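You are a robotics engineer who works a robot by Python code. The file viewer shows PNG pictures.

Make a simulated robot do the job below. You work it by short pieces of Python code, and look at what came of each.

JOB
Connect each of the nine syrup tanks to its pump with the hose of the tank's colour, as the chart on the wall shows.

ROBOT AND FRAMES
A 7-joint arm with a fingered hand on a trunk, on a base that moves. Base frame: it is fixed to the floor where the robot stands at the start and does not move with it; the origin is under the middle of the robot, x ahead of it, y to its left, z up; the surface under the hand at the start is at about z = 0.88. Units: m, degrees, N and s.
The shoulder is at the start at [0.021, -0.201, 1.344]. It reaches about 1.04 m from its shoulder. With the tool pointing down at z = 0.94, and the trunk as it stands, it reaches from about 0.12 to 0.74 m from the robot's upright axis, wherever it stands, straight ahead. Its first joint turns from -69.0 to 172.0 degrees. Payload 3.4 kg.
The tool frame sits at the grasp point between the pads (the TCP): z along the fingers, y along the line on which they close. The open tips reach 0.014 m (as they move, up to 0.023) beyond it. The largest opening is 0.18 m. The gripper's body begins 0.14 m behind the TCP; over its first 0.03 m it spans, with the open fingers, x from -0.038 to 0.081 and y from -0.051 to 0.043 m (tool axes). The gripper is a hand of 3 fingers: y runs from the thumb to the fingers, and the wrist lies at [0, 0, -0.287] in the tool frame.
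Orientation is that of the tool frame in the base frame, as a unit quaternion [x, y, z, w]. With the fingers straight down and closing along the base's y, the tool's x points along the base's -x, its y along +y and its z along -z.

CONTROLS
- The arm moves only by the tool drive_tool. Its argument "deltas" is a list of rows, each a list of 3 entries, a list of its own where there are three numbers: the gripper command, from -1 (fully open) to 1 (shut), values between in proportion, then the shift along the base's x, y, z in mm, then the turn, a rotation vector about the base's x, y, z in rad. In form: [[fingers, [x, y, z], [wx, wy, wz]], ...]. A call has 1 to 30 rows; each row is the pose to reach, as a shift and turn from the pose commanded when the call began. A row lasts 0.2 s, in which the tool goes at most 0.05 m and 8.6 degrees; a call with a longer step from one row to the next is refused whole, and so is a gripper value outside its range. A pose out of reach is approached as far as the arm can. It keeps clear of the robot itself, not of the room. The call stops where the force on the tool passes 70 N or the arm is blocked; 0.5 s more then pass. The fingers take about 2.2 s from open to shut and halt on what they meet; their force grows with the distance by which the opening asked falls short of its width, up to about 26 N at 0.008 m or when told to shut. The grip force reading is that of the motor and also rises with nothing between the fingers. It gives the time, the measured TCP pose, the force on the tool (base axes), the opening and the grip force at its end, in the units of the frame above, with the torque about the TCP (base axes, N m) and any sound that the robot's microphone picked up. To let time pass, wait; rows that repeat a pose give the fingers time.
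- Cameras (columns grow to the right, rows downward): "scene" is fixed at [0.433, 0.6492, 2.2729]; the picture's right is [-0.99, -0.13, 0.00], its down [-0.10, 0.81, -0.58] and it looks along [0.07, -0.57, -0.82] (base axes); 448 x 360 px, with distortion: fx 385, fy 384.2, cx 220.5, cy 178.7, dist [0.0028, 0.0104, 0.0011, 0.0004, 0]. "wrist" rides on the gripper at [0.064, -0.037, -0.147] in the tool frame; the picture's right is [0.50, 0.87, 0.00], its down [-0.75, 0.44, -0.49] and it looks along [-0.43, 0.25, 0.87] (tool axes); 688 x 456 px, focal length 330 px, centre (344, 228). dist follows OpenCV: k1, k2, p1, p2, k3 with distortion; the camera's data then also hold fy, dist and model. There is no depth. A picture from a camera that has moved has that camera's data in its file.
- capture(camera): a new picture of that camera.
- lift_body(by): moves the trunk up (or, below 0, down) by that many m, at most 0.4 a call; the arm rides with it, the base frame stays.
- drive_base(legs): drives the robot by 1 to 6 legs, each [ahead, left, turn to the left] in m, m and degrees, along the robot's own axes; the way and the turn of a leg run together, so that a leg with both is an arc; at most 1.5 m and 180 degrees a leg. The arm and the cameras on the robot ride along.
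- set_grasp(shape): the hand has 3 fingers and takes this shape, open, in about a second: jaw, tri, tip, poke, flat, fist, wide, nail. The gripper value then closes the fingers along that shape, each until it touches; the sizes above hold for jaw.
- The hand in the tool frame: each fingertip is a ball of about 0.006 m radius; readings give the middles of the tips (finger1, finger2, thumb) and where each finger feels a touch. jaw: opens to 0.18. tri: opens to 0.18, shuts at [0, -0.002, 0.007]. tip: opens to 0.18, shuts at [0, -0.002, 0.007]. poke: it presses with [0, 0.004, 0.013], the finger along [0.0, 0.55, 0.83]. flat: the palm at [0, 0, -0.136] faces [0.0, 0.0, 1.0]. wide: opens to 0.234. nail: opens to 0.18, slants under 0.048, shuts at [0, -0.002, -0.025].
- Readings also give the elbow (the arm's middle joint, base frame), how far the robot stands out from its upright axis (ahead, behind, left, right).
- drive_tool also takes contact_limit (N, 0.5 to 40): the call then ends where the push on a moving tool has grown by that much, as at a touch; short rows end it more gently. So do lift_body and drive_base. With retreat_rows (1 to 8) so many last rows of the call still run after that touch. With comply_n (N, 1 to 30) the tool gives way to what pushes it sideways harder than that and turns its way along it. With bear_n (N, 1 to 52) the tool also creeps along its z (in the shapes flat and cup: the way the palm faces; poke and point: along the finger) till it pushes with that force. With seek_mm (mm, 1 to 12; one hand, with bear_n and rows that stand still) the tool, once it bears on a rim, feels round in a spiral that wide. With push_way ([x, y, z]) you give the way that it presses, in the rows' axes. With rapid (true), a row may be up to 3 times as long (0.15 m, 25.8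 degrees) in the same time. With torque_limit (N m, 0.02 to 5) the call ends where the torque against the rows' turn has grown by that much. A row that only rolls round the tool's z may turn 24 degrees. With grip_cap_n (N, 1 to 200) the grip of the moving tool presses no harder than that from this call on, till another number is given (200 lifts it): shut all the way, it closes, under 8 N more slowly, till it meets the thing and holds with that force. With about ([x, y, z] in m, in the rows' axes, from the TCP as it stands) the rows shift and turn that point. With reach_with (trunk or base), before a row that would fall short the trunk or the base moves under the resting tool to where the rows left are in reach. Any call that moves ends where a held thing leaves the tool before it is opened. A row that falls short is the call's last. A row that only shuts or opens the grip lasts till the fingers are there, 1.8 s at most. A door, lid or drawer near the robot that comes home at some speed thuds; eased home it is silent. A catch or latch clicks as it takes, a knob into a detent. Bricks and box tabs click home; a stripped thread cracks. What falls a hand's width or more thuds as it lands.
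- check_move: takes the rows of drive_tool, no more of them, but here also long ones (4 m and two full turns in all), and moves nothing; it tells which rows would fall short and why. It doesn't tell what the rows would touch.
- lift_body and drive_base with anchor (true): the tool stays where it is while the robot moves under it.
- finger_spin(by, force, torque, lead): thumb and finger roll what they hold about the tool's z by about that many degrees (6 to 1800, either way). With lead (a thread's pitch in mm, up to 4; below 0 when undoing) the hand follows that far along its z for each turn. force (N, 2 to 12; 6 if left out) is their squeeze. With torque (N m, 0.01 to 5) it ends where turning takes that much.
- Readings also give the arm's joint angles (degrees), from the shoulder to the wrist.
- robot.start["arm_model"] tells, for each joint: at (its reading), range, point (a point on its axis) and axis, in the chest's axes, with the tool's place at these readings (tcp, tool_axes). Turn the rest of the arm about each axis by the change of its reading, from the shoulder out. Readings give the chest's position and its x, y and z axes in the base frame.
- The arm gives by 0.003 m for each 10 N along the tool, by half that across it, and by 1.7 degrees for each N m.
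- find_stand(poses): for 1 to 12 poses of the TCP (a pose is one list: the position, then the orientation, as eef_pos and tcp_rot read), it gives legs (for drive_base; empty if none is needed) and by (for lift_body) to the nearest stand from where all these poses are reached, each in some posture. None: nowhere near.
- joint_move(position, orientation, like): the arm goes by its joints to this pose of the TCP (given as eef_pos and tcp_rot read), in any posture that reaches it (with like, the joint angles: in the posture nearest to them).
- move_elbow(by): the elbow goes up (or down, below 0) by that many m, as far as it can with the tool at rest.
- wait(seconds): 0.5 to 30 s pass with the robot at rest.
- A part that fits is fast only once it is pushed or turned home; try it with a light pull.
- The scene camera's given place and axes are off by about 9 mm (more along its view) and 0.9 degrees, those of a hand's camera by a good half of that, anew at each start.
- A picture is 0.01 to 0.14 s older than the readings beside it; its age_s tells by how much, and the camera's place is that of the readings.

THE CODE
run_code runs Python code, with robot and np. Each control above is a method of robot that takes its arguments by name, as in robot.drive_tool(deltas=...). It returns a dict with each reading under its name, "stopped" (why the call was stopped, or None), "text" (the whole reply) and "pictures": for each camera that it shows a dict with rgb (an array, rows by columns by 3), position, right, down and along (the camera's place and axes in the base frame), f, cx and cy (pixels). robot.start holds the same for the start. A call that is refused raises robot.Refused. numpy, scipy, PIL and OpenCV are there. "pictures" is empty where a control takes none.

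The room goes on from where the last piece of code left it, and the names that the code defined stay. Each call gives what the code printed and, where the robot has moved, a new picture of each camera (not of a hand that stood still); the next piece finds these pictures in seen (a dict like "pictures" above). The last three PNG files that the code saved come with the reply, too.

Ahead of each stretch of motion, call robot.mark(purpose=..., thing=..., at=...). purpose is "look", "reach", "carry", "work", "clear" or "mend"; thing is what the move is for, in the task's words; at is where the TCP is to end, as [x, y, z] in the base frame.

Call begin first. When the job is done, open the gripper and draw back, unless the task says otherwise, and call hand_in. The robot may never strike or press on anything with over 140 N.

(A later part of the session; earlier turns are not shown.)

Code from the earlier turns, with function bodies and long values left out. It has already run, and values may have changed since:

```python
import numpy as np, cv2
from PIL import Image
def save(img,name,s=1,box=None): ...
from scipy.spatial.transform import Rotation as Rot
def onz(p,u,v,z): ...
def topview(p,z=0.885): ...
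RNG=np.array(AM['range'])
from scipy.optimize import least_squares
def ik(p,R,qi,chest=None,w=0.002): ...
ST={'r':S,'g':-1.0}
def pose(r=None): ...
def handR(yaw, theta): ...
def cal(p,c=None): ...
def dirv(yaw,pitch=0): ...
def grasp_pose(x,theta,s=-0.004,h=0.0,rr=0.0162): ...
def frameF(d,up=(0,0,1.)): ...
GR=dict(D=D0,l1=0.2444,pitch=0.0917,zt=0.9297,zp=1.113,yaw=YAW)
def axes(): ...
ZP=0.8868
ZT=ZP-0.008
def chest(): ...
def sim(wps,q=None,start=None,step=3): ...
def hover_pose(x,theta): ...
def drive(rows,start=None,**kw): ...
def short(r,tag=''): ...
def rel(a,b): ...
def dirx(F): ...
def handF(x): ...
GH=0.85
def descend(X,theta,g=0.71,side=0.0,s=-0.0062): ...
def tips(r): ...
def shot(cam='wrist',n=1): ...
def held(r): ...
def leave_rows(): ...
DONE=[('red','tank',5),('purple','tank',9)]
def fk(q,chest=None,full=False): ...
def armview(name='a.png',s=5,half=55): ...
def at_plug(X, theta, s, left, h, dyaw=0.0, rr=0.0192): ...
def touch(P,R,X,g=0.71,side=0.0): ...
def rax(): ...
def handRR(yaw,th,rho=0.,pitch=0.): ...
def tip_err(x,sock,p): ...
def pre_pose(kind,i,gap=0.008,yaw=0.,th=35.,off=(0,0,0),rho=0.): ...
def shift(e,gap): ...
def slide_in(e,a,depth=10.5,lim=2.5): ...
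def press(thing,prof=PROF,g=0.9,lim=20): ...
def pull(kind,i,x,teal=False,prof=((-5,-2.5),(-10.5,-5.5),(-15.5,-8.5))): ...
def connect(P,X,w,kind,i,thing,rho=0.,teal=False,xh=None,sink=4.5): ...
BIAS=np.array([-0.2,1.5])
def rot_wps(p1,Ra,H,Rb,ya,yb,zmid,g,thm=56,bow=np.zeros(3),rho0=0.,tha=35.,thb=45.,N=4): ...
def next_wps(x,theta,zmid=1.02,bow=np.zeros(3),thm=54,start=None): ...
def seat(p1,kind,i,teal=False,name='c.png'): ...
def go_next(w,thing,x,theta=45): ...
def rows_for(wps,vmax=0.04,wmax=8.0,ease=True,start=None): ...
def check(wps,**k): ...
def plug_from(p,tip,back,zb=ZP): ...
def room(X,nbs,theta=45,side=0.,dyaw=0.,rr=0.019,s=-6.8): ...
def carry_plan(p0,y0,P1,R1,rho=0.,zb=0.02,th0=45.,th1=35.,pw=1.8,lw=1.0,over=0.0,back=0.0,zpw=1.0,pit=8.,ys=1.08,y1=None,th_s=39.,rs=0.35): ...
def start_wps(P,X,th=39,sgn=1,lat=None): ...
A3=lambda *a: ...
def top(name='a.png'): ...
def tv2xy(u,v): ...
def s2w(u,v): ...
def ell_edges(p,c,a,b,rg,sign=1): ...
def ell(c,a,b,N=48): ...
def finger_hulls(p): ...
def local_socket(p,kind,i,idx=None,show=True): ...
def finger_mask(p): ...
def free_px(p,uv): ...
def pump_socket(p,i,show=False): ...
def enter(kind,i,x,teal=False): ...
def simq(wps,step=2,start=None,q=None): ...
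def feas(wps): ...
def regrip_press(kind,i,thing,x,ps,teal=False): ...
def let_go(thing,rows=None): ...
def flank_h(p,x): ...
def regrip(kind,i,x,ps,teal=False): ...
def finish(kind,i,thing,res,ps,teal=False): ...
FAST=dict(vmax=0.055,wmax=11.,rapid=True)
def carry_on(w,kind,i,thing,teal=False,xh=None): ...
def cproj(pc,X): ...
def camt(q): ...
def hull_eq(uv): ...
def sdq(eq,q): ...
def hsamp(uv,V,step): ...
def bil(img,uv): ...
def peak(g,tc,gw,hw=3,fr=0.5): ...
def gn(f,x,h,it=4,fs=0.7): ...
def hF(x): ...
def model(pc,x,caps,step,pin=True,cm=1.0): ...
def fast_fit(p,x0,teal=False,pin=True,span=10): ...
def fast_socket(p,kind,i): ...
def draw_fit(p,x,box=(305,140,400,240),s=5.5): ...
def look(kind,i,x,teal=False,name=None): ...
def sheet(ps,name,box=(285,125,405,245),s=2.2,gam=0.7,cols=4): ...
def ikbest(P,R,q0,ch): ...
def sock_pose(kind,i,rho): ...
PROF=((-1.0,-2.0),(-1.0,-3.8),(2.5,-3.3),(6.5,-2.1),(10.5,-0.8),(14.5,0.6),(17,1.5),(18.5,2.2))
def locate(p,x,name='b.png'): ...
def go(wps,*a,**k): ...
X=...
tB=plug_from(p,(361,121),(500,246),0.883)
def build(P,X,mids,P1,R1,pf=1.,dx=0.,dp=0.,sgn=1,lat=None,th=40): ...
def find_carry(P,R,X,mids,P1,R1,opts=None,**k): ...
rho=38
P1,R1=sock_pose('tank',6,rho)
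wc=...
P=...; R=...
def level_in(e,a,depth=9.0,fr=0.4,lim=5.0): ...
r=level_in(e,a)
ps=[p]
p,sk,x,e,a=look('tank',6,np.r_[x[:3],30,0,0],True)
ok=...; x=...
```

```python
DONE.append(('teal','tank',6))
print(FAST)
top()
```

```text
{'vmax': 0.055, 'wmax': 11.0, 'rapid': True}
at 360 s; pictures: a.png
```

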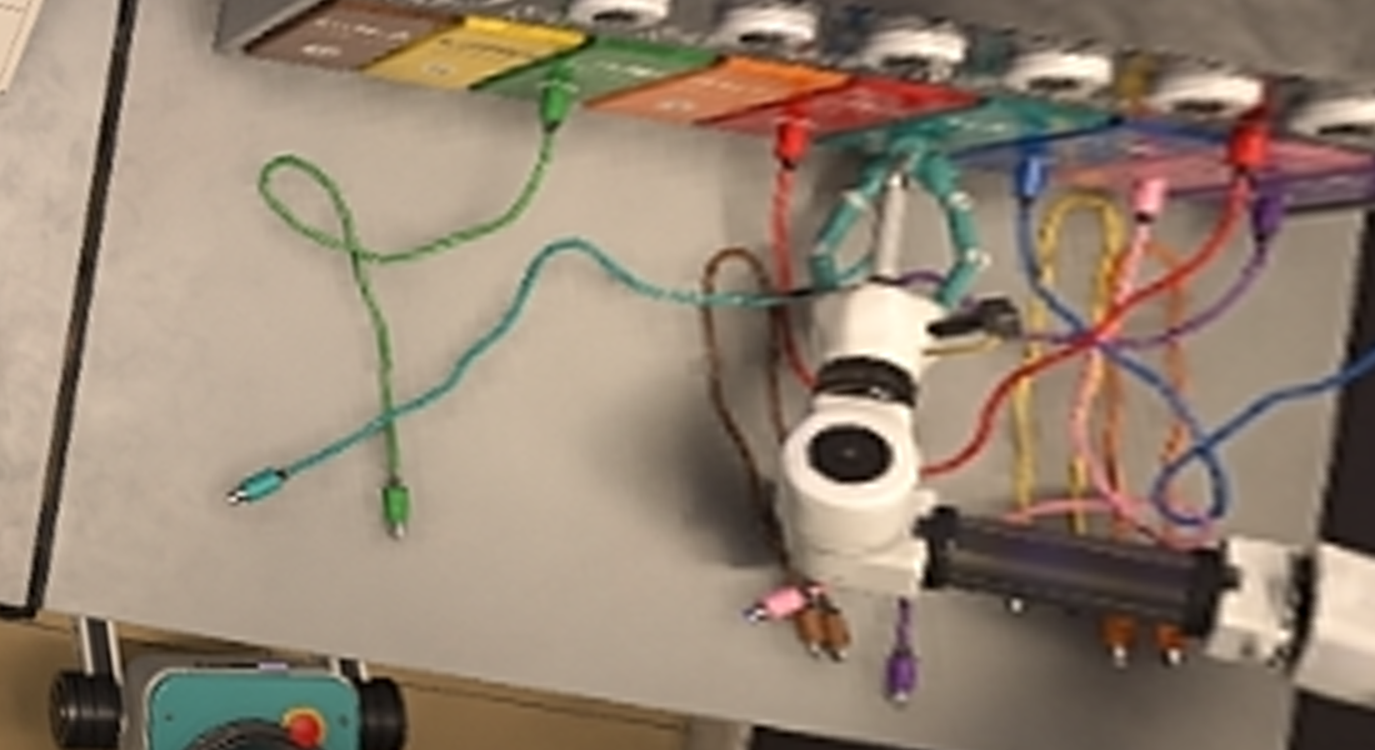

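```python
print(RNG.tolist(),GR)
def sp(tip,back):
    t=s2w(*tip);b=s2w(*back);d=(t-b)/np.linalg.norm(t-b);return np.r_[t-d*0.027,np.degrees(np.arctan2(d[1],d[0]))%360]
xp=sp((745,615),(815,592));print(xp, sp((228,499),(290,473)), sp((398,538),(395,478)))
q0=np.array(ST['r']['joint angles'])
P,R=grasp_pose(xp,45)
for q7 in (-150,200):
    print(ik(P,R,np.r_[q0[:6],q7],chest()))
for rho in (-55,-30,0,30,55):
    P1,R1=sock_pose('pump',6,rho);q,e=ik(P1,R1,q0,chest());pts=fk(q,chest(),True)[2];print(rho,q.round(0),round(e,4),pts[3].round(2),pts[5].round(2))
```

```text
[[-66.0, 170.0], [-23.0, 147.0], [-147.0, 147.0], [2.0, 144.0], [-164.0, 164.0], [-115.0, 115.0], [-172.0, 172.0]] {'D': np.float64(0.6825946708416406), 'l1': np.float64(0.2396440634118362), 'pitch': np.float64(0.09003981812935315), 'zt': np.float64(0.9385219878164147), 'zp': np.float64(1.118344898343603), 'yaw': np.float64(-7.600643974678079)}
[  0.2906  -0.2345 109.9656] [  0.3747   0.17   114.5275] [  0.3627   0.0632 182.7974]
(array([ 100.5737,   78.7258, -146.9996,  105.2436,  -43.0163,   53.1262,
       -120.7688]), np.float64(8.978645128081125e-06))
(array([  71.9971,   83.4028, -101.5955,  122.363 ,  121.5087,  -57.406 ,
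         88.1519]), np.float64(2.5825750831885026e-05))
-55 [  80.   89. -107.  119.  -35.  -11.   -5.] 0.0001 [ 0.06 -0.59  1.31] [ 0.35 -0.4   1.22]
-30 [  86.   85. -107.  134.   14.  -39.  -69.] 0.0 [ 0.09 -0.58  1.32] [ 0.36 -0.35  1.27]
0 [  89.   73. -106.  138.   20.  -70.  -90.] 0.0 [ 0.17 -0.56  1.32] [ 0.37 -0.26  1.3 ]
30 [  89.   58. -110.  135.   17.  -97. -105.] 0.0 [ 0.25 -0.51  1.31] [ 0.38 -0.18  1.27]
55 [  88.   47. -117.  129.   12. -112. -117.] 0.0 [ 0.31 -0.46  1.3 ] [ 0.39 -0.12  1.22]
at 360 s; pictures: none, as the robot has not moved
```

```python
def ypr(R,th=35.):
    F=R@handR(0,th).T;yaw=np.degrees(np.arctan2(F[1,0],F[0,0]));pt=np.degrees(np.arcsin(F[2,0]));F0=frameF(F[:,0]);return np.array([yaw,np.degrees(np.arctan2(F[:,2]@F0[:,1],F[:,2]@F0[:,2])),pt])
def ikpos(p,qt,ch):
    f=lambda a:np.r_[(fk(np.r_[a,qt[4:]],ch)[0]-p)*100,np.radians(a-qt[:4])]
    a=least_squares(f,np.clip(qt[:4],RNG[:4,0]+.01,RNG[:4,1]-.01),bounds=(RNG[:4,0],RNG[:4,1]),x_scale=30).x;return np.r_[a,qt[4:]]
def jway(qa,qb,pts,ts,g,show=True):
    out=[];ch=chest()
    for p_,t in zip(pts,ts):
        q=ikpos(np.array(p_),qa+(qb-qa)*t,ch);pp,R,J,_=fk(q,ch,True);out.append((np.array(p_),R,g))
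        if show: print(np.round(p_,3),'yaw/roll/pitch',ypr(R).round(0),'q',q.round(0),'el',J[3].round(2),'wr',J[5].round(2))
    return out
n_,l_,u_=rax();p0,Rc=pose();p1=p0-n_*0.034+u_*0.028;qa=ik(p1,Rc,q0,chest())[0]
H,RH=hover_pose(xp,45);print(H)
for qi in ([95,75,-125,110,-60,55,-110],[90,85,-110,110,-80,55,-100]):
    qb,e_=ik(H,RH,np.array(qi,float),chest());print(qb.round(0),e_)
qb=ik(H,RH,np.array([95,75,-125,110,-60,55,-110.]),chest())[0]
wj=jway(qa,qb,[(0.55,-0.26,1.02),(0.49,-0.24,1.05),(0.42,-0.23,1.05),(0.36,-0.235,1.02),(0.32,-0.25,0.98)],[0.15,0.33,0.52,0.7,0.87],0.7)
w=[(p1,Rc,0.69)]+wj+[(H,RH,0.7)];print(feas(w));sim(w);print(robot.check_move(deltas=rows_for(w)[:30])['text'])
```

```text
[ 0.3148 -0.2535  0.9374]
[  91.   82. -128.  103.  -47.   63. -115.] 2.186165907912109e-06
[  80.   83. -115.  103.  -49.   64. -114.] 4.9165629625841535e-06
[ 0.55 -0.26  1.02] yaw/roll/pitch [ 9. 23.  2.] q [  78.   69. -123.  137.  -13.  -72.  -98.] el [ 0.18 -0.55  1.28] wr [ 0.3  -0.23  1.16]
[ 0.49 -0.24  1.05] yaw/roll/pitch [24. 14.  4.] q [  80.   88. -124.  143.  -20.  -44. -101.] el [ 0.06 -0.59  1.3 ] wr [ 0.25 -0.3   1.19]
[ 0.42 -0.23  1.05] yaw/roll/pitch [39. 11.  4.] q [  79.  103. -125.  142.  -28.  -13. -105.] el [-0.04 -0.58  1.32] wr [ 0.21 -0.36  1.19]
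[ 0.36  -0.235  1.02 ] yaw/roll/pitch [58. 11.  1.] q [  80.  109. -124.  133.  -35.   15. -109.] el [-0.08 -0.58  1.33] wr [ 0.21 -0.42  1.18]
[ 0.32 -0.25  0.98] yaw/roll/pitch [81.  8. -4.] q [  86.  103. -125.  119.  -42.   42. -112.] el [-0.04 -0.58  1.32] wr [ 0.26 -0.47  1.16]
(True, 'every row is in reach')
18 rows; ik err 0.000; wrist-rack 0.243; elbow-wall 0.113; wrist-wall 0.272; elbow-rack 0.383; joint margin 1 end q [  76.   83. -111.  103.  -50.   65. -113.]
every row is in reach
fingertips at the last pose, as now bent (base frame): [[0.321, -0.251, 0.925], [0.306, -0.257, 0.925], [0.309, -0.243, 0.942]]
at 360 s; pictures: scene, wrist
```

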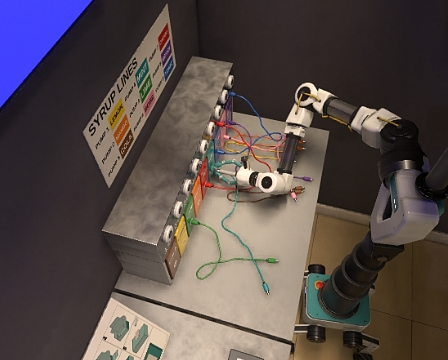

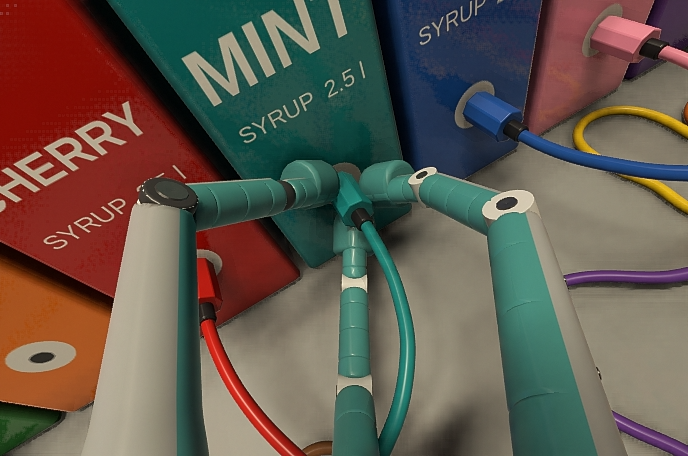

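```python
wj=jway(qa,qb,[(0.565,-0.26,1.01),(0.525,-0.225,1.035),(0.475,-0.205,1.035),(0.415,-0.21,1.01),(0.355,-0.235,0.972)],[0.13,0.3,0.5,0.7,0.87],0.7)
w=[(p1,Rc,0.69)]+wj+[(H,RH,0.7)];print(feas(w));qh=sim(w)
P,R=grasp_pose(xp,45,s=-0.0072);P1,R1=sock_pose('pump',6,-52);w0=start_wps(P,xp,sgn=-1);qs=ik(w0[-1][0],w0[-1][1],qh,chest())[0]
print(qs.round(0))
for qi in ([80,89,-107,119,-35,-11,-5],[86,85,-107,134,14,-39,-69],[80,80,-110,125,0,-20,-45]):
    qe,e_=ik(P1,R1,np.array(qi,float),chest());print(qe.round(0),e_,fk(qe,chest(),True)[2][3].round(2))
wm=jway(qs,qe,[(0.35,-0.22,0.98),(0.42,-0.225,1.04),(0.5,-0.245,1.085),(0.57,-0.275,1.112)],[0.2,0.42,0.65,0.87],GH)
wc=w0+wm+[(P1-axes()[0]*0.016+[0,0,0.001],R1,GH),(P1,R1,GH)]
print(feas(w+[(P,R,0.7)]+wc));sim(w+[(P,R,0.7)]+wc)
```

```text
[ 0.565 -0.26   1.01 ] yaw/roll/pitch [ 8. 25.  2.] q [  78.   65. -123.  133.  -12.  -76.  -97.] el [ 0.2  -0.54  1.27] wr [ 0.32 -0.22  1.15]
[ 0.525 -0.225  1.035] yaw/roll/pitch [24. 17.  3.] q [  80.   80. -124.  138.  -19.  -49. -101.] el [ 0.11 -0.58  1.29] wr [ 0.28 -0.28  1.18]
[ 0.475 -0.205  1.035] yaw/roll/pitch [44. 15.  4.] q [  82.   91. -125.  135.  -27.  -17. -105.] el [ 0.04 -0.59  1.31] wr [ 0.27 -0.34  1.18]
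[ 0.415 -0.21   1.01 ] yaw/roll/pitch [65. 15.  0.] q [  85.   97. -125.  126.  -35.   15. -109.] el [ 0.   -0.59  1.31] wr [ 0.28 -0.41  1.17]
[ 0.355 -0.235  0.972] yaw/roll/pitch [86. 10. -5.] q [  89.   94. -126.  115.  -42.   42. -112.] el [ 0.02 -0.59  1.31] wr [ 0.31 -0.45  1.16]
(True, 'every row is in reach')
18 rows; ik err 0.000; wrist-rack 0.243; elbow-wall 0.113; wrist-wall 0.289; elbow-rack 0.380; joint margin 6 end q [  81.   83. -116.  103.  -49.   64. -114.]
[  76.   86. -119.  106.  -38.   56. -119.]
[  81.   89. -108.  122.  -21.  -14.  -22.] 1.6220294653725122e-05 [ 0.06 -0.59  1.31]
[  80.   89. -107.  122.  -21.  -14.  -22.] 4.5588091639423925e-05 [ 0.06 -0.59  1.31]
[  80.   89. -107.  122.  -21.  -14.  -22.] 2.330828730615613e-05 [ 0.06 -0.59  1.31]
[ 0.35 -0.22  0.98] yaw/roll/pitch [77. -5. -1.] q [  77.   93. -117.  115.  -35.   42. -100.] el [ 0.02 -0.59  1.31] wr [ 0.31 -0.45  1.15]
[ 0.42  -0.225  1.04 ] yaw/roll/pitch [ 51. -13.   2.] q [  78.   97. -113.  122.  -31.   26.  -78.] el [-0.   -0.59  1.32] wr [ 0.3  -0.44  1.19]
[ 0.5   -0.245  1.085] yaw/roll/pitch [ 27. -26.   4.] q [  80.   96. -110.  124.  -27.   10.  -56.] el [ 0.01 -0.59  1.32] wr [ 0.32 -0.42  1.22]
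[ 0.57  -0.275  1.112] yaw/roll/pitch [  5. -42.   2.] q [  80.   91. -108.  123.  -23.   -5.  -34.] el [ 0.04 -0.59  1.32] wr [ 0.34 -0.41  1.22]
(True, 'every row is in reach')
37 rows; ik err 0.000; wrist-rack 0.249; elbow-wall 0.113; wrist-wall 0.288; elbow-rack 0.379; joint margin 6 end q [  97.   89. -124.  122.  -22.  -14.  -20.]
at 360 s; pictures: scene, wrist
```

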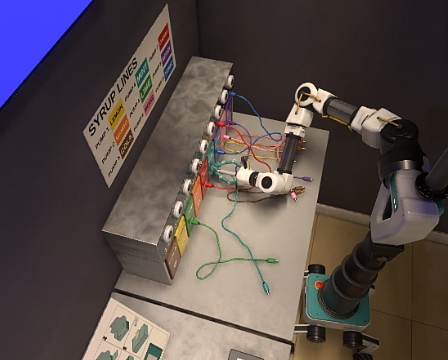

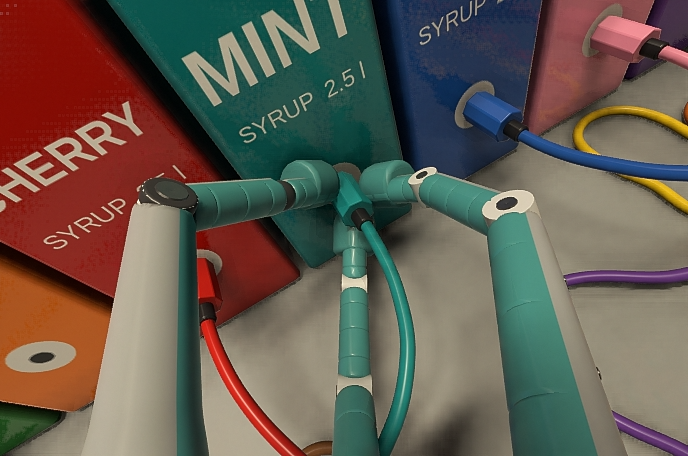

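```python
ROWF=[(0.8,0,0),(0.77,-4,0),(0.72,-12,2),(0.69,-22,12),(0.69,-34,28)]
p1_=let_go('mint hose plug',ROWF);seat(p1_,'tank',6)
p,X=go_next(w,'rose hose plug',xp);Image.fromarray(p['rgb']).save('w.png')
```

```text
let go t 361.3 pos [0.5974, -0.2753, 0.9636] F [-0.6, 0.1, 0.3] w 0.0288 grip 0.0 [] 
go t 365.2 pos [0.3138, -0.255, 0.9371] F [0.1, -0.9, 0.2] w 0.0261 grip 0.0 [] 
[59.0, 83.7, -91.4, 103.6, -52.2, 66.6, -110.6] [0.0879, -0.5801, 1.2853]
plug [  0.2879  -0.2316 113.9679] moved [-2.7  2.9  4. ] rms 0.48 frac 0.81
at 365 s; pictures: scene, wrist, c.png, b.png, w.png
```

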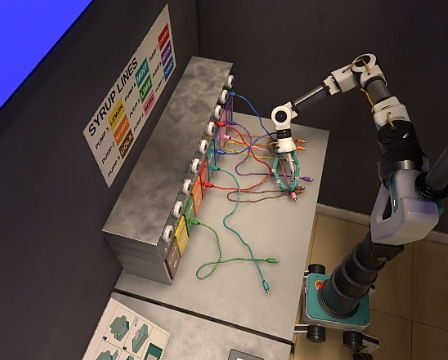

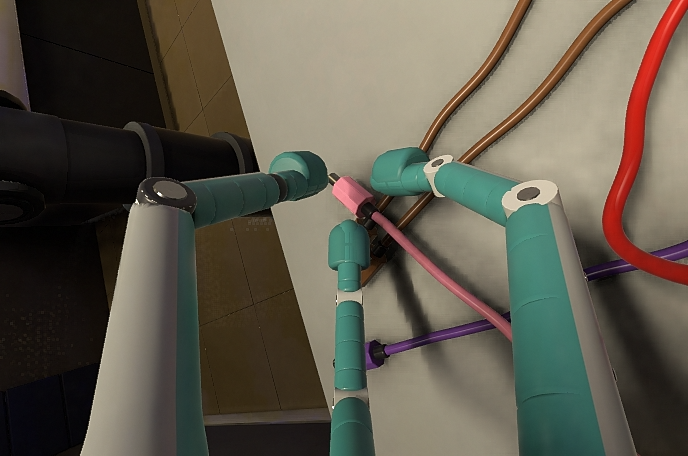

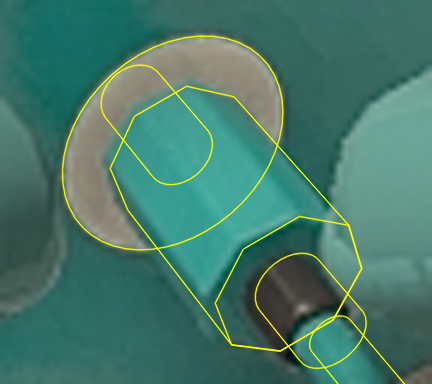

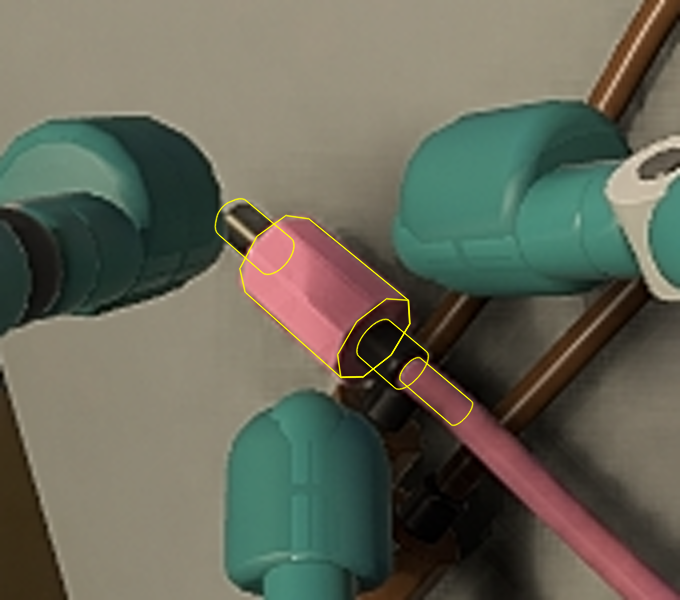

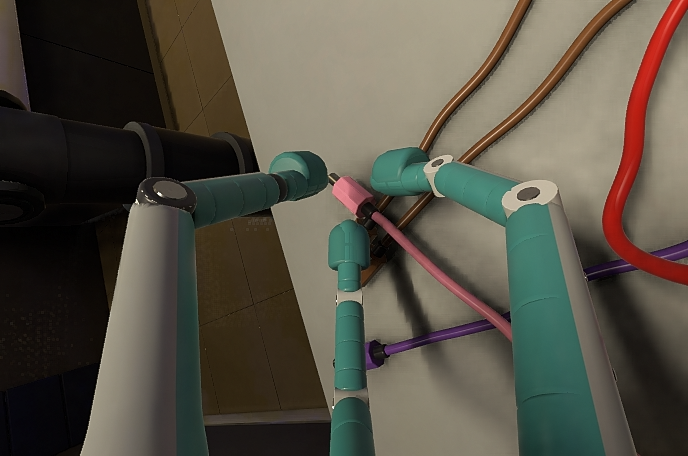

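```python
pc=cal(p);F=frameF(dirv(X[2]));c=np.r_[X[:2],ZT]
for nm,uv,z in (('b1 collar',(362.2,223.3),ZP),('b1 hose',(378.5,200.8),ZT+0.005),('b1 hose far',(425,143),ZT+0.0025),('b2 collar',(373.5,249.5),ZP),('b2 hose',(400,223),ZT+0.005),('purple collar',(381,353),ZP)):
    q=onz(pc,*uv,z);print(nm,q.round(4),((q-c)@F*1000).round(1))
cr=p['rgb'][160:300,310:420];Image.fromarray((255*(cv2.resize(cr,None,fx=6,fy=6,interpolation=cv2.INTER_CUBIC)/255.)**0.55).astype(np.uint8)).save('a.png')
pS=shot('scene',3);save(topview(pS),'b.png',4,box=(880,620,1120,820));print(ZP-ZT)
```

```text
b1 collar [ 0.2852 -0.2523  0.8868] [-17.8  10.9   8. ]
b1 hose [ 0.3025 -0.2448  0.8838] [-18.1  -8.    5. ]
b1 hose far [ 0.3473 -0.231   0.8813] [-23.6 -54.5   2.5]
b2 collar [ 0.2843 -0.272   0.8868] [-35.5  19.6   8. ]
b2 hose [ 0.3091 -0.2656  0.8838] [-39.7  -5.6   5. ]
purple collar [ 0.2547 -0.3347  0.8868] [-80.7  72.2   8. ]
0.008000000000000007
at 365 s; pictures: a.png, b.png
```

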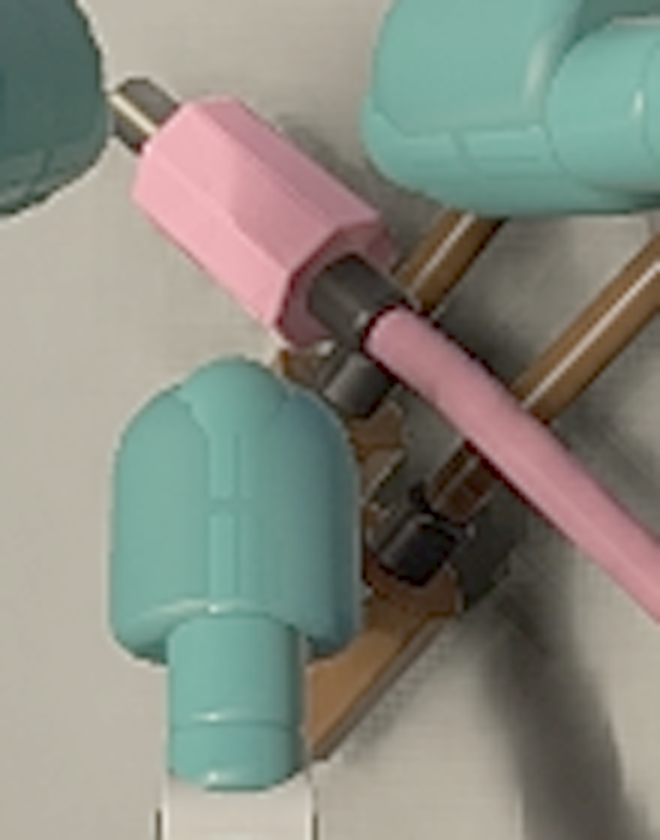

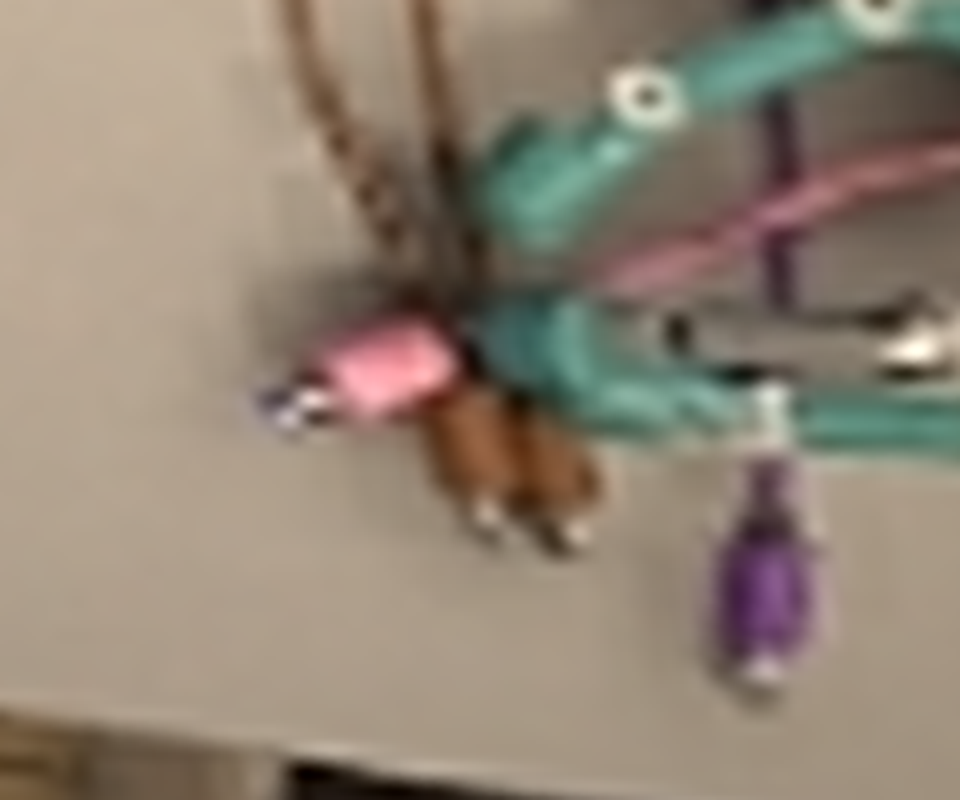

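```python
wn=[(*at_plug(X,52,2,0,32),0.7),(*at_plug(X,55,6.5,0.5,19),0.7),(*at_plug(X,55,6.5,0,12),0.7),(*at_plug(X,55,6,-12,11.5,-3),0.7),(*at_plug(X,50,4,-30,11.5,-9),0.7),(*at_plug(X,46,3,-44,11.5,-13),0.7)]
print(feas(wn));robot.mark(purpose='reach',thing='rose hose plug',at=wn[-1][0].tolist())
r=go(wn[:2],vmax=0.02,tag='over');r=go(wn[2:],vmax=0.005,contact_limit=4,tag='slide')
p=shot(n=2);Xg=np.r_[(np.r_[X[:2],0]+frameF(dirv(X[2]))@[0,-0.041,0])[:2],X[2]-12];X2=locate(p,Xg);Image.fromarray(p['rgb']).save('w.png')
```

```text
(True, 'every row is in reach')
over t 366.6 pos [0.2842, -0.2232, 0.9089] F [-0.3, -0.7, 0.2] w 0.0261 grip 0.0 [] 
slide t 369.5 pos [0.3267, -0.2097, 0.9014] F [-0.2, 0.5, 0.7] w 0.0256 grip 0.2 [] 
plug [  0.3253  -0.2149 101.9679] moved [0. 0. 0.] rms nan frac 0.00
at 370 s; pictures: scene, wrist, b.png, w.png
```

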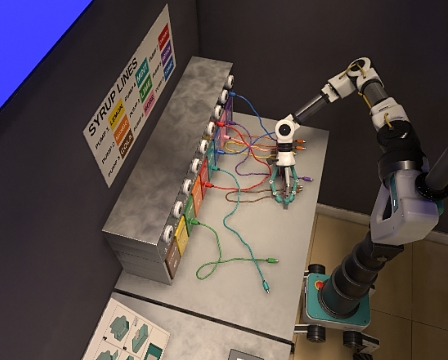

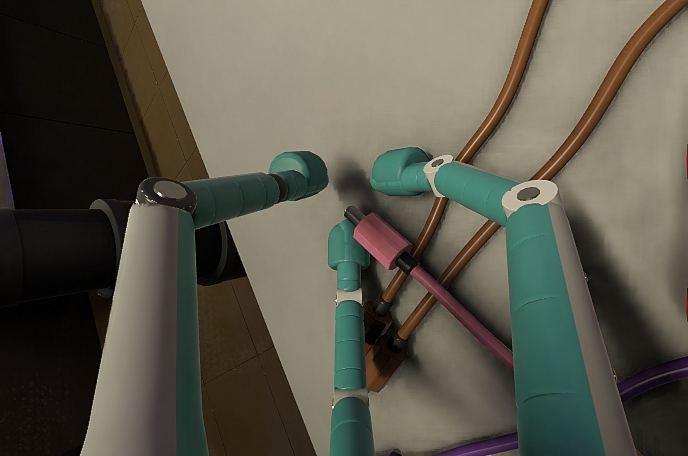

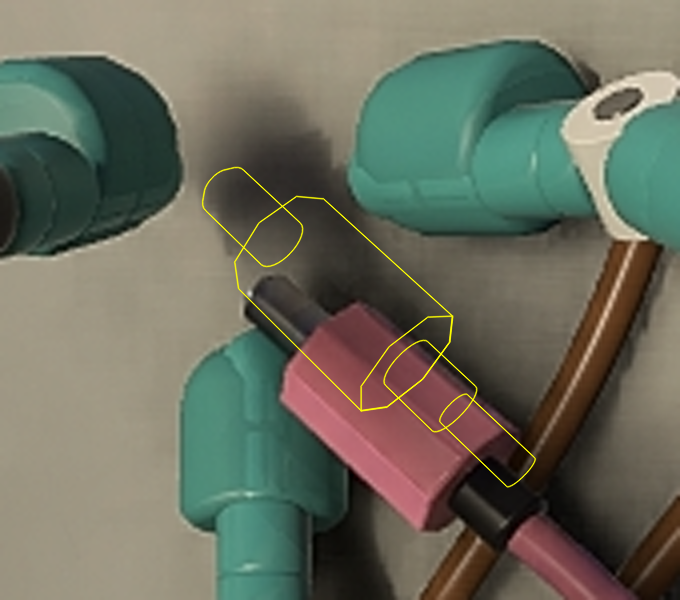

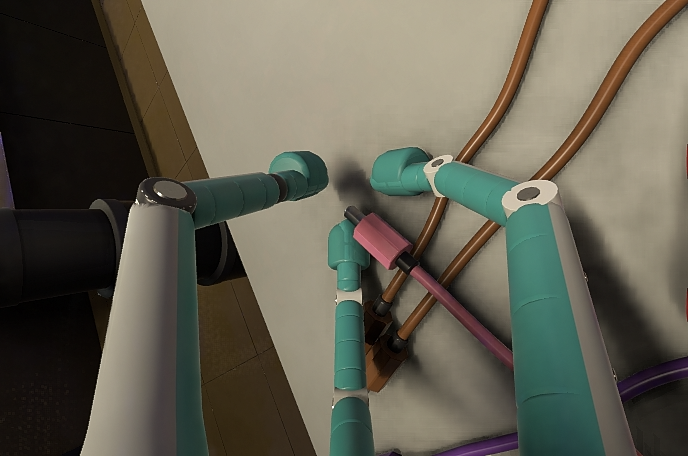

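```python
Xg=plug_from(p,(350,210),(413,268));print(Xg);X2=locate(p,Xg);pc=cal(p);F=frameF(dirv(X2[2]));c=np.r_[X2[:2],ZT]
for nm,uv,z in (('b1 collar',(384,307),ZP),('b1 hose',(400,278),ZT+0.005),('b1 hose',(428,232),ZT+0.003),('b1 hose',(440,203),ZT+0.0025),('b2 collar',(399,342),ZP),('b2 hose',(450,273),ZT+0.003)):
    q=onz(pc,*uv,z);print(nm,q.round(4),((q-c)@F*1000).round(1))
pp,Rm=pose();print([((pp+Rm@np.array(t)-c)@F*1000).round(1) for t in ST['r']['fingertips']])
```

```text
[  0.3231  -0.2326 103.7746]
plug [  0.3216  -0.2308 104.2601] moved [-1.5  1.8  0.5] rms 0.94 frac 0.80
b1 collar [ 0.3009 -0.2607  0.8868] [-23.8  27.4   8. ]
b1 hose [ 0.3173 -0.2532  0.8838] [-20.6   9.7   5. ]
b1 hose [ 0.344  -0.2432  0.8818] [-17.5 -18.7   3. ]
b1 hose [ 0.3577 -0.2358  0.8813] [-13.7 -33.7   2.5]
b2 collar [ 0.2971 -0.2795  0.8868] [-41.1  35.8   8. ]
b2 hose [ 0.3405 -0.2654  0.8818] [-38.2  -9.8   3. ]
[array([ 16.2, -27. ,  10.9]), array([17.9,  7.2, 10.3]), array([ 40. , -11.6,  31. ])]
at 370 s; pictures: b.png
```

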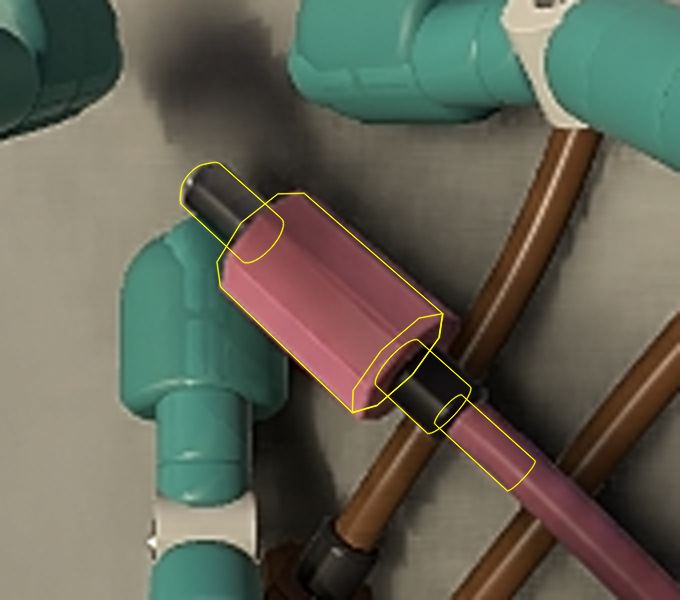

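```python
b1=np.r_[np.array([0.3009,-0.2607])+dirv(204.6)[:2]*0.0175,204.6];b2=np.r_[np.array([0.2971,-0.2795])+dirv(200)[:2]*0.0175,200]
X3=X2.copy();X3[:2]-=dirv(X2[2])[:2]*0.001
for th in (45,50,55):
    for dy in (0,8):
        print(th,dy,[room(X3,[b1,b2],th,sd,dy,0.018,s_) for sd,s_ in ((0,-7),(0,-4),(-6,-7),(-12,-7))])
```

```text
45 0 [[np.float64(-4.7), np.float64(-0.7)], [np.float64(-5.2), np.float64(-0.1)], [np.float64(-3.3), np.float64(2.5)], [np.float64(-3.8), np.float64(3.5)]]
45 8 [[np.float64(-4.9), np.float64(1.0)], [np.float64(-4.4), np.float64(1.9)], [np.float64(-4.7), np.float64(1.9)], [np.float64(-5.2), np.float64(1.7)]]
50 0 [[np.float64(-3.6), np.float64(2.0)], [np.float64(-3.6), np.float64(2.9)], [np.float64(-2.3), np.float64(4.8)], [np.float64(-2.9), np.float64(6.0)]]
50 8 [[np.float64(-4.0), np.float64(3.3)], [np.float64(-3.3), np.float64(4.0)], [np.float64(-3.9), np.float64(4.1)], [np.float64(-4.4), np.float64(3.8)]]
55 0 [[np.float64(-2.4), np.float64(4.7)], [np.float64(-2.2), np.float64(5.8)], [np.float64(-1.3), np.float64(7.3)], [np.float64(-2.0), np.float64(8.3)]]
55 8 [[np.float64(-3.2), np.float64(5.5)], [np.float64(-2.2), np.float64(6.1)], [np.float64(-3.2), np.float64(6.1)], [np.float64(-3.7), np.float64(5.8)]]
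at 370 s; pictures: none, as the robot has not moved
```

```python
wn=[(*at_plug(X3,49,15,-1,16,0,0.0185),0.71),(*at_plug(X3,52,4,0,21,0,0.0185),0.71),(*at_plug(X3,52,-6,0,21,0,0.0185),0.71)]
robot.mark(purpose='reach',thing='rose hose plug',at=grasp_pose(X3,52,s=-0.0065)[0].tolist());r=go(wn,vmax=0.012,tag='over')
p=shot(n=2);X4=locate(p,X3);Image.fromarray(p['rgb']).save('w.png');print(r['joint angles'])
```

```text
over t 370.7 pos [0.3228, -0.2354, 0.912] F [0.3, -0.3, -0.3] w 0.0256 grip 0.0 [] 
plug [  0.3206  -0.234  108.9789] moved [-1.3 -2.2  4.7] rms 0.52 frac 0.68
[57.3, 82.9, -89.7, 108.8, -61.9, 57.9, -97.4]
at 371 s; pictures: scene, wrist, b.png, w.png
```

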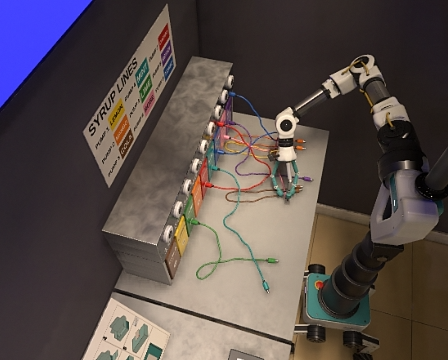

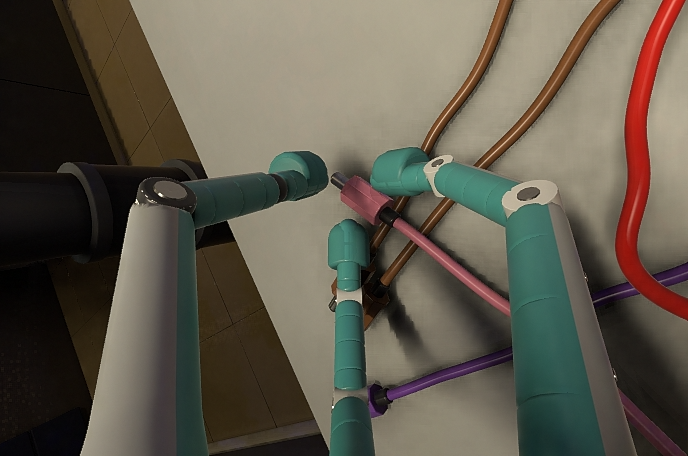

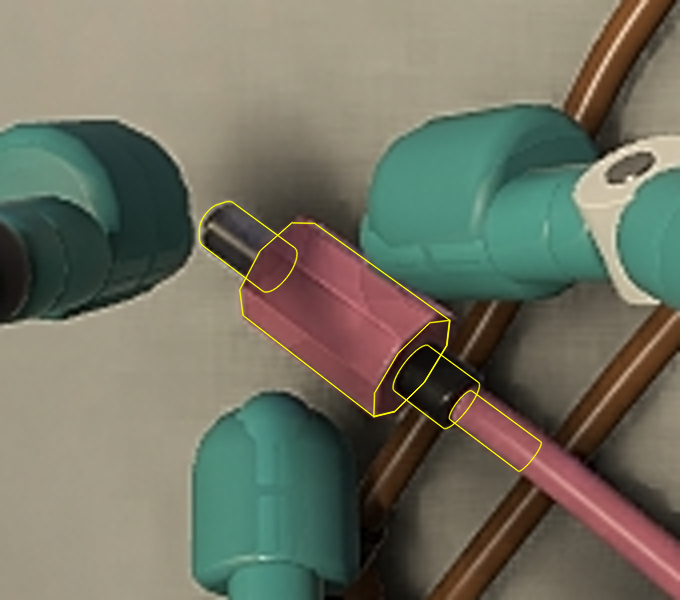

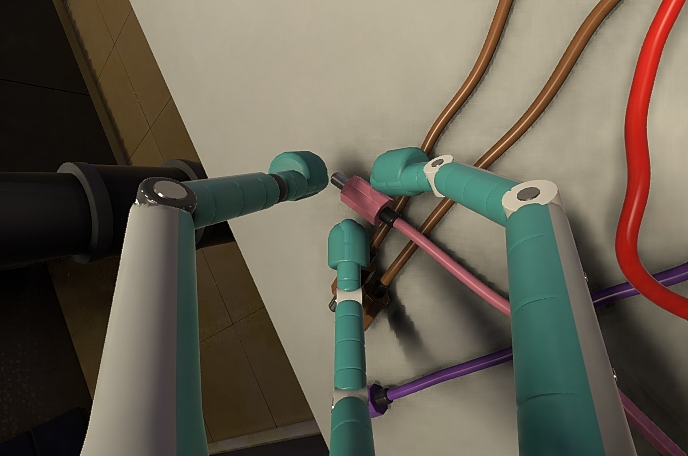

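```python
def shift(e,gap,a=None,x=None):
    n,l,u=rax();v=-n*(e[0]+gap)-l*(e[1]-BIAS[0])-u*(e[2]-BIAS[1]);rv=np.zeros(3)
    if a is not None:
        dz=lambda d,m:float(np.clip(np.sign(d)*max(abs(d)-3,0),-m,m));rv=np.radians(l*dz(a[1]-1.5,7)-u*dz(a[0]+1,6))
        v=v+np.cross(rv,-pose()[1]@(x[:3]+handF(x)[:,0]*0.027)*1000)
    N=int(max(2,np.ceil(np.linalg.norm(v)/6)))
    r=drive([[GH,(v*(i+1)/N).tolist(),(rv*(i+1)/N).tolist()] for i in range(N)]);short(r,'shift');return r
def enter(kind,i,x,teal=False):
    ps=[];n,l,u=rax();turned=False
    for tr in range(3):
        for k in range(3):
            if not held(ST['r']): print('NOT HELD');return None,ps
            p,sk,x,e,a=look(kind,i,x,teal);ps.append(p);m=np.hypot(*(e[1:]-BIAS));big=(not turned) and (abs(a[1]-1.5)>8 or abs(a[0]+1)>8)
            if m>22 or e[0]>0.5 or e[0]<-30: print('odd fit');return None,ps
            if not big and ((m<3.6 and e[0]>-12) or (k+tr>0 and m<4.5)) or k==2: break
            if turned: shift(e,3.5)
            else: shift(e,3.5,a,x);turned=True
        r,dep=slide_in(e,a,depth=9.5,lim=3.3);print('   travel depth %.1f'%dep)
        if not held(r): print('NOT HELD');ps.append(shot());return None,ps
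        p,sk,x,e,a=look(kind,i,x,teal);ps.append(p)
        if e[0]>2.0: break
        print('missed: back off');r=drive([[GH,(-n*d).tolist(),[0,0,0]] for d in (3,6)]);short(r,'back')
    else: return None,ps
    for k in range(2):
        if e[0]<4.3 or abs(a[1]-1.5)>(5.5,7)[k] or abs(a[0]+1)>(6,7)[k]:
            a_=np.array([np.clip(a[0]+1,-9,9)-1,np.clip(a[1]-1,-13,5)+1]);r=level_in(e,a_,depth=9.2,fr=0.3,lim=4.5)
            if not held(r): break
            p,sk,x,e,a=look(kind,i,x,teal);ps.append(p)
    return (sk,x,e,a),ps
X=X4.copy();P,R=grasp_pose(X,53,s=-0.0064,rr=0.0162);P1,R1=sock_pose('pump',6,-52)
mids=[(0.365,-0.225,0.98,78,-10,4),(0.43,-0.23,1.04,52,-26,11),(0.505,-0.25,1.085,26,-41,10),(0.57,-0.278,1.112,4,-50,3)]
wc=find_carry(P,R,X,mids,P1,R1,sgn=-1,th=45);simq([(P,R,0.7)]+wc)
```

```text
feasible 1 0 14 rows
19 rows; ik err 0.059; wrist-rack 0.252; elbow-wall 0.113; wrist-wall 0.264; elbow-rack 0.511; joint margin 0 end q [ 119.   89. -146.  122.  -21.  -14.  -21.]
1 [  55.   81.  -90.  104.  -55.   61. -107.] 0.000 elbow [ 0.1  -0.58  1.27] wrist [ 0.38 -0.42  1.12]
3 [  53.   86.  -91.  107.  -42.   55. -106.] 0.000 elbow [ 0.07 -0.59  1.29] wrist [ 0.36 -0.45  1.13]
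5 [  52.   89.  -92.  108.  -29.   50. -105.] 0.000 elbow [ 0.05 -0.59  1.3 ] wrist [ 0.34 -0.47  1.13]
7 [  51.   91.  -93.  111.  -16.   45. -102.] 0.000 elbow [ 0.04 -0.59  1.31] wrist [ 0.33 -0.48  1.13]
9 [ 52.  93. -93. 116.  -4.  38. -99.] 0.000 elbow [ 0.03 -0.59  1.31] wrist [ 0.33 -0.48  1.14]
11 [ 54.  94. -94. 121.  11.  27. -98.] 0.000 elbow [ 0.02 -0.59  1.32] wrist [ 0.32 -0.47  1.15]
13 [  62.   95.  -97.  128.   36.   14. -107.] 0.000 elbow [ 0.02 -0.59  1.32] wrist [ 0.33 -0.45  1.17]
15 [ 120.   94. -147.  128.   26.   -1.  -83.] 0.059 elbow [ 0.03 -0.59  1.3 ] wrist [ 0.35 -0.44  1.21]
17 [ 120.   92. -147.  126.  -16.  -15.  -29.] 0.000 elbow [ 0.04 -0.59  1.3 ] wrist [ 0.34 -0.4   1.23]
18 [ 119.   89. -146.  122.  -21.  -14.  -21.] 0.000 elbow [ 0.06 -0.59  1.31] wrist [ 0.35 -0.4   1.23]
at 371 s; pictures: scene, wrist
```

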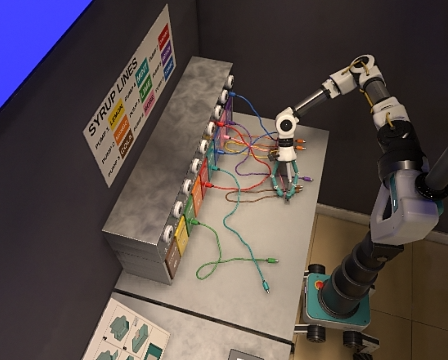

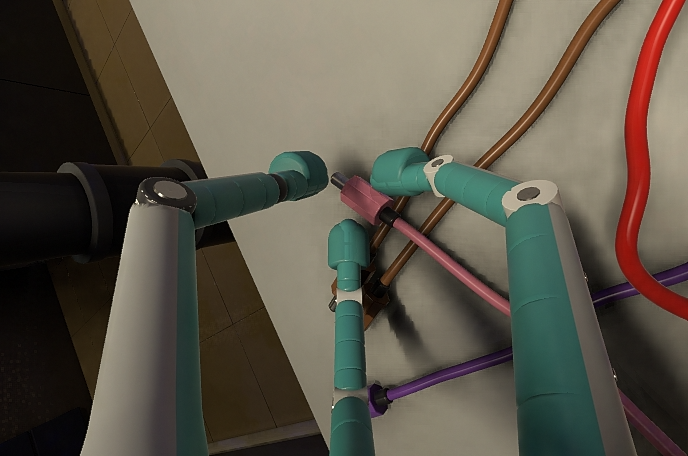

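```python
def track(wps,start=None,q=None,vmax=0.04,wmax=8.0):
    p0,Ra=start or pose();rows=rows_for(wps,vmax,wmax,start=start);q=np.array(ST['r']['joint angles'] if q is None else q,float);Q=[q];E=[];ch=chest()
    for r_ in rows:
        q,e=ik(p0+np.array(r_[1])/1000,Rot.from_rotvec(r_[2]).as_matrix()@Ra,q,ch);Q.append(q);E.append(e)
    Q=np.array(Q);return Q,max(E),np.abs(np.diff(Q,axis=0)).max(0)
for ro,pt in (((-8,-20,-34,-46),(0,2,2,1)),((-10,-24,-38,-48),(2,4,3,1)),((-10,-24,-38,-48),(0,0,-1,-1)),((-10,-26,-41,-50),(2,3,0,-2)),((-5,-13,-26,-42),(-1,2,4,2))):
    mids=[(0.365,-0.225,0.98,78,ro[0],pt[0]),(0.43,-0.23,1.04,52,ro[1],pt[1]),(0.505,-0.25,1.085,26,ro[2],pt[2]),(0.57,-0.278,1.112,4,ro[3],pt[3])]
    w_=build(P,X,mids,P1,R1,sgn=-1,th=45);Q,e_,dq=track([(P,R,0.7)]+w_);print(ro,pt,round(e_,3),dq.round(0),Q[-8:,4].round(0),Q[-8:,5].round(0),feas([(P,R,0.7)]+w_)[0])
```

```text
(-8, -20, -34, -46) (0, 2, 2, 1) 0.0 [33.  3. 31.  3. 12.  7. 18.] [-17. -15. -11.  -1. -13. -17. -16. -19.] [ 21.  16.   9.   2.  -2.  -8. -15. -15.] True
(-10, -24, -38, -48) (2, 4, 3, 1) 0.006 [43.  3. 41.  4. 19.  9. 25.] [ -9.  -5.   1.  16.  -3. -21. -15. -21.] [ 24.  18.  12.   3.  -1.  -6. -15. -14.] True
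(-10, -24, -38, -48) (0, 0, -1, -1) 0.0 [ 2.  3.  1.  3.  8.  8. 10.] [-22. -22. -20. -17. -15. -20. -20. -16.] [ 24.  20.  14.   7.   0.  -6. -14. -15.] True
(-10, -26, -41, -50) (2, 3, 0, -2) 0.0 [12.  3. 11.  3. 13.  9. 18.] [-13. -13. -11.  -6.  -3. -16. -19. -17.] [ 25.  21.  15.   7.   0.  -6. -15. -15.] True
(-5, -13, -26, -42) (-1, 2, 4, 2) 0.0 [ 7.  3.  6.  3.  8.  5. 12.] [-17. -15. -11. -14. -12. -17. -19. -17.] [ 10.   5.   0.  -3.  -8. -11. -15. -15.] True
at 371 s; pictures: scene, wrist
```

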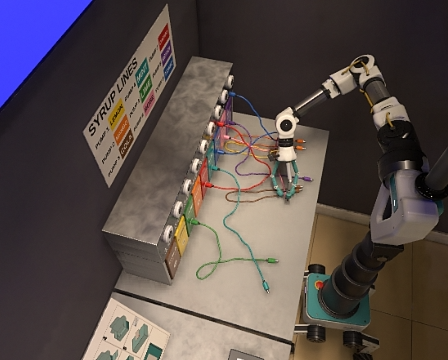

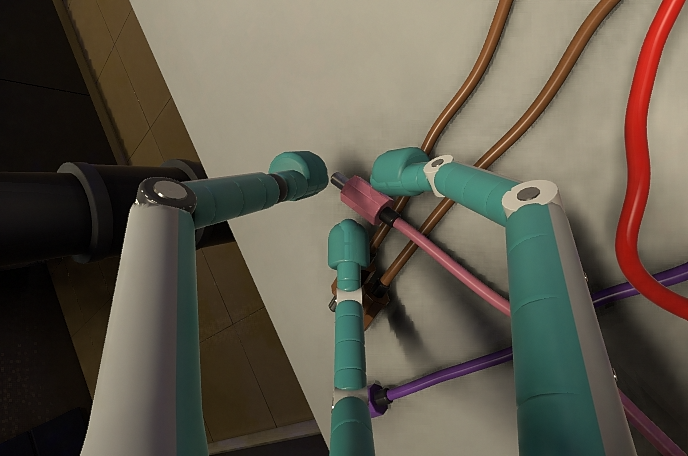

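```python
mids=[(0.365,-0.225,0.98,78,-10,0),(0.43,-0.23,1.04,52,-24,0),(0.505,-0.25,1.085,26,-38,-1),(0.57,-0.278,1.112,4,-48,-1)]
wc=build(P,X,mids,P1,R1,sgn=-1,th=45)
r=go([(P+[0,0,0.006],R,0.71)],vmax=0.008,tag='over');okd=touch(P,R,X)
if okd: ok,x,ps=connect(P,X,wc,'pump',6,'rose hose plug',rho=-52,sink=5)
else: p=shot();Image.fromarray(draw_fit(p,None,box=(300,140,420,300))).save('a.png')
```

```text
over t 371.7 pos [0.3229, -0.2371, 0.9041] F [0.1, 0.3, 1.7] w 0.0254 grip 0.0 ['touch: [-, [-0.0267, 0.0164, -0.0003], -]'] 
touch t 372.9 pos [0.3225, -0.2376, 0.9041] F [0.4, 0.0, 2.3] w 0.0255 grip 0.0 ['touch: [-, [-0.0268, 0.0188, 0.0018], -]'] STOP: stopped in row 3: the force on the tool changed by as much as was asked; the commanded pose now lies on the ro
   off (mm, along/side/up) [ 0.1 -0.7  6.8] tip heights [0.0138, 0.0126, 0.0312]
at 373 s; pictures: scene, wrist, a.png
```

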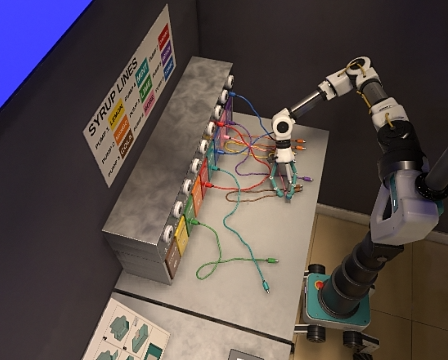

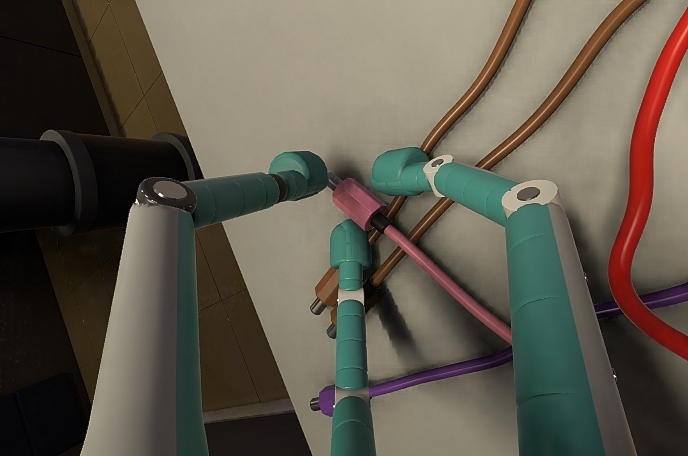

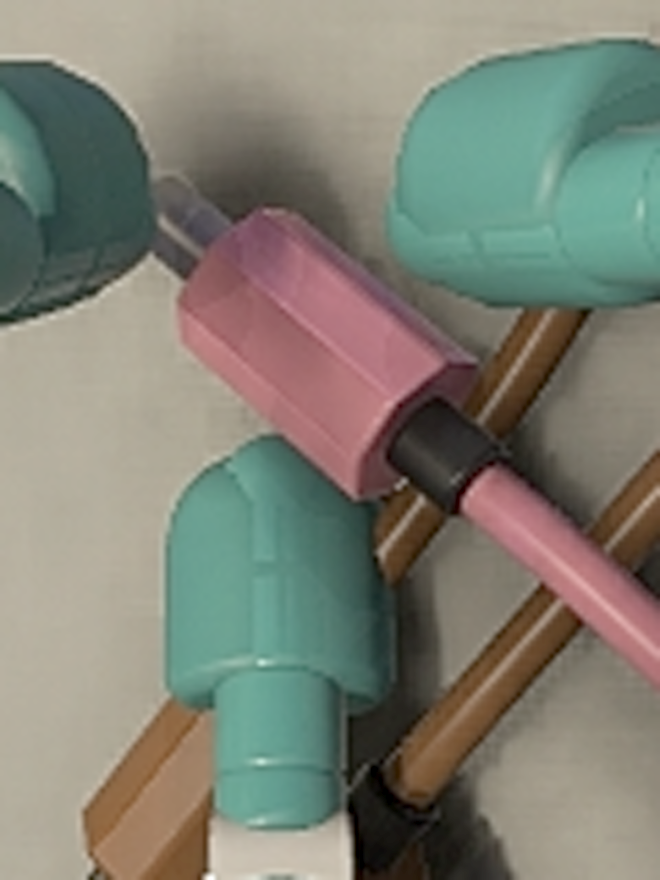

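```python
F=frameF(dirv(X[2]));Z=[0,0,0];robot.mark(purpose='mend',thing='cola hose plug',at=(pose()[0]+F@[-0.007,0.009,0.003]).tolist())
rows=[[0.71-0.24*k,(F@np.array([-7*k,9*k,3.3*k+0.3])).tolist(),Z] for k in (0.25,0.5,0.75,1,1)]
r=drive(rows);short(r,'sweep')
robot.mark(purpose='reach',thing='rose hose plug',at=grasp_pose(X,47,s=-0.007)[0].tolist())
r=go([(pose()[0]+F@[0.004,-0.004,0.006],pose()[1],0.6),(*at_plug(X,47,-6,0,20,0,0.0185),0.71)],vmax=0.008,hold=1,tag='over')
p=shot(n=2);X5=locate(p,X)
```

```text
sweep t 374.6 pos [0.3148, -0.2471, 0.9068] F [0.6, -0.4, 0.6] w 0.0484 grip 0.0 ['touch: [-, [-0.0395, 0.0251, -0.0002], -]'] 
over t 375.9 pos [0.3212, -0.2385, 0.9081] F [-0.2, -0.9, 0.7] w 0.0256 grip 0.0 [] 
plug [  0.318   -0.2415 110.2137] moved [-2.6 -7.5  1.2] rms 0.80 frac 0.55
at 376 s; pictures: scene, wrist, b.png
```

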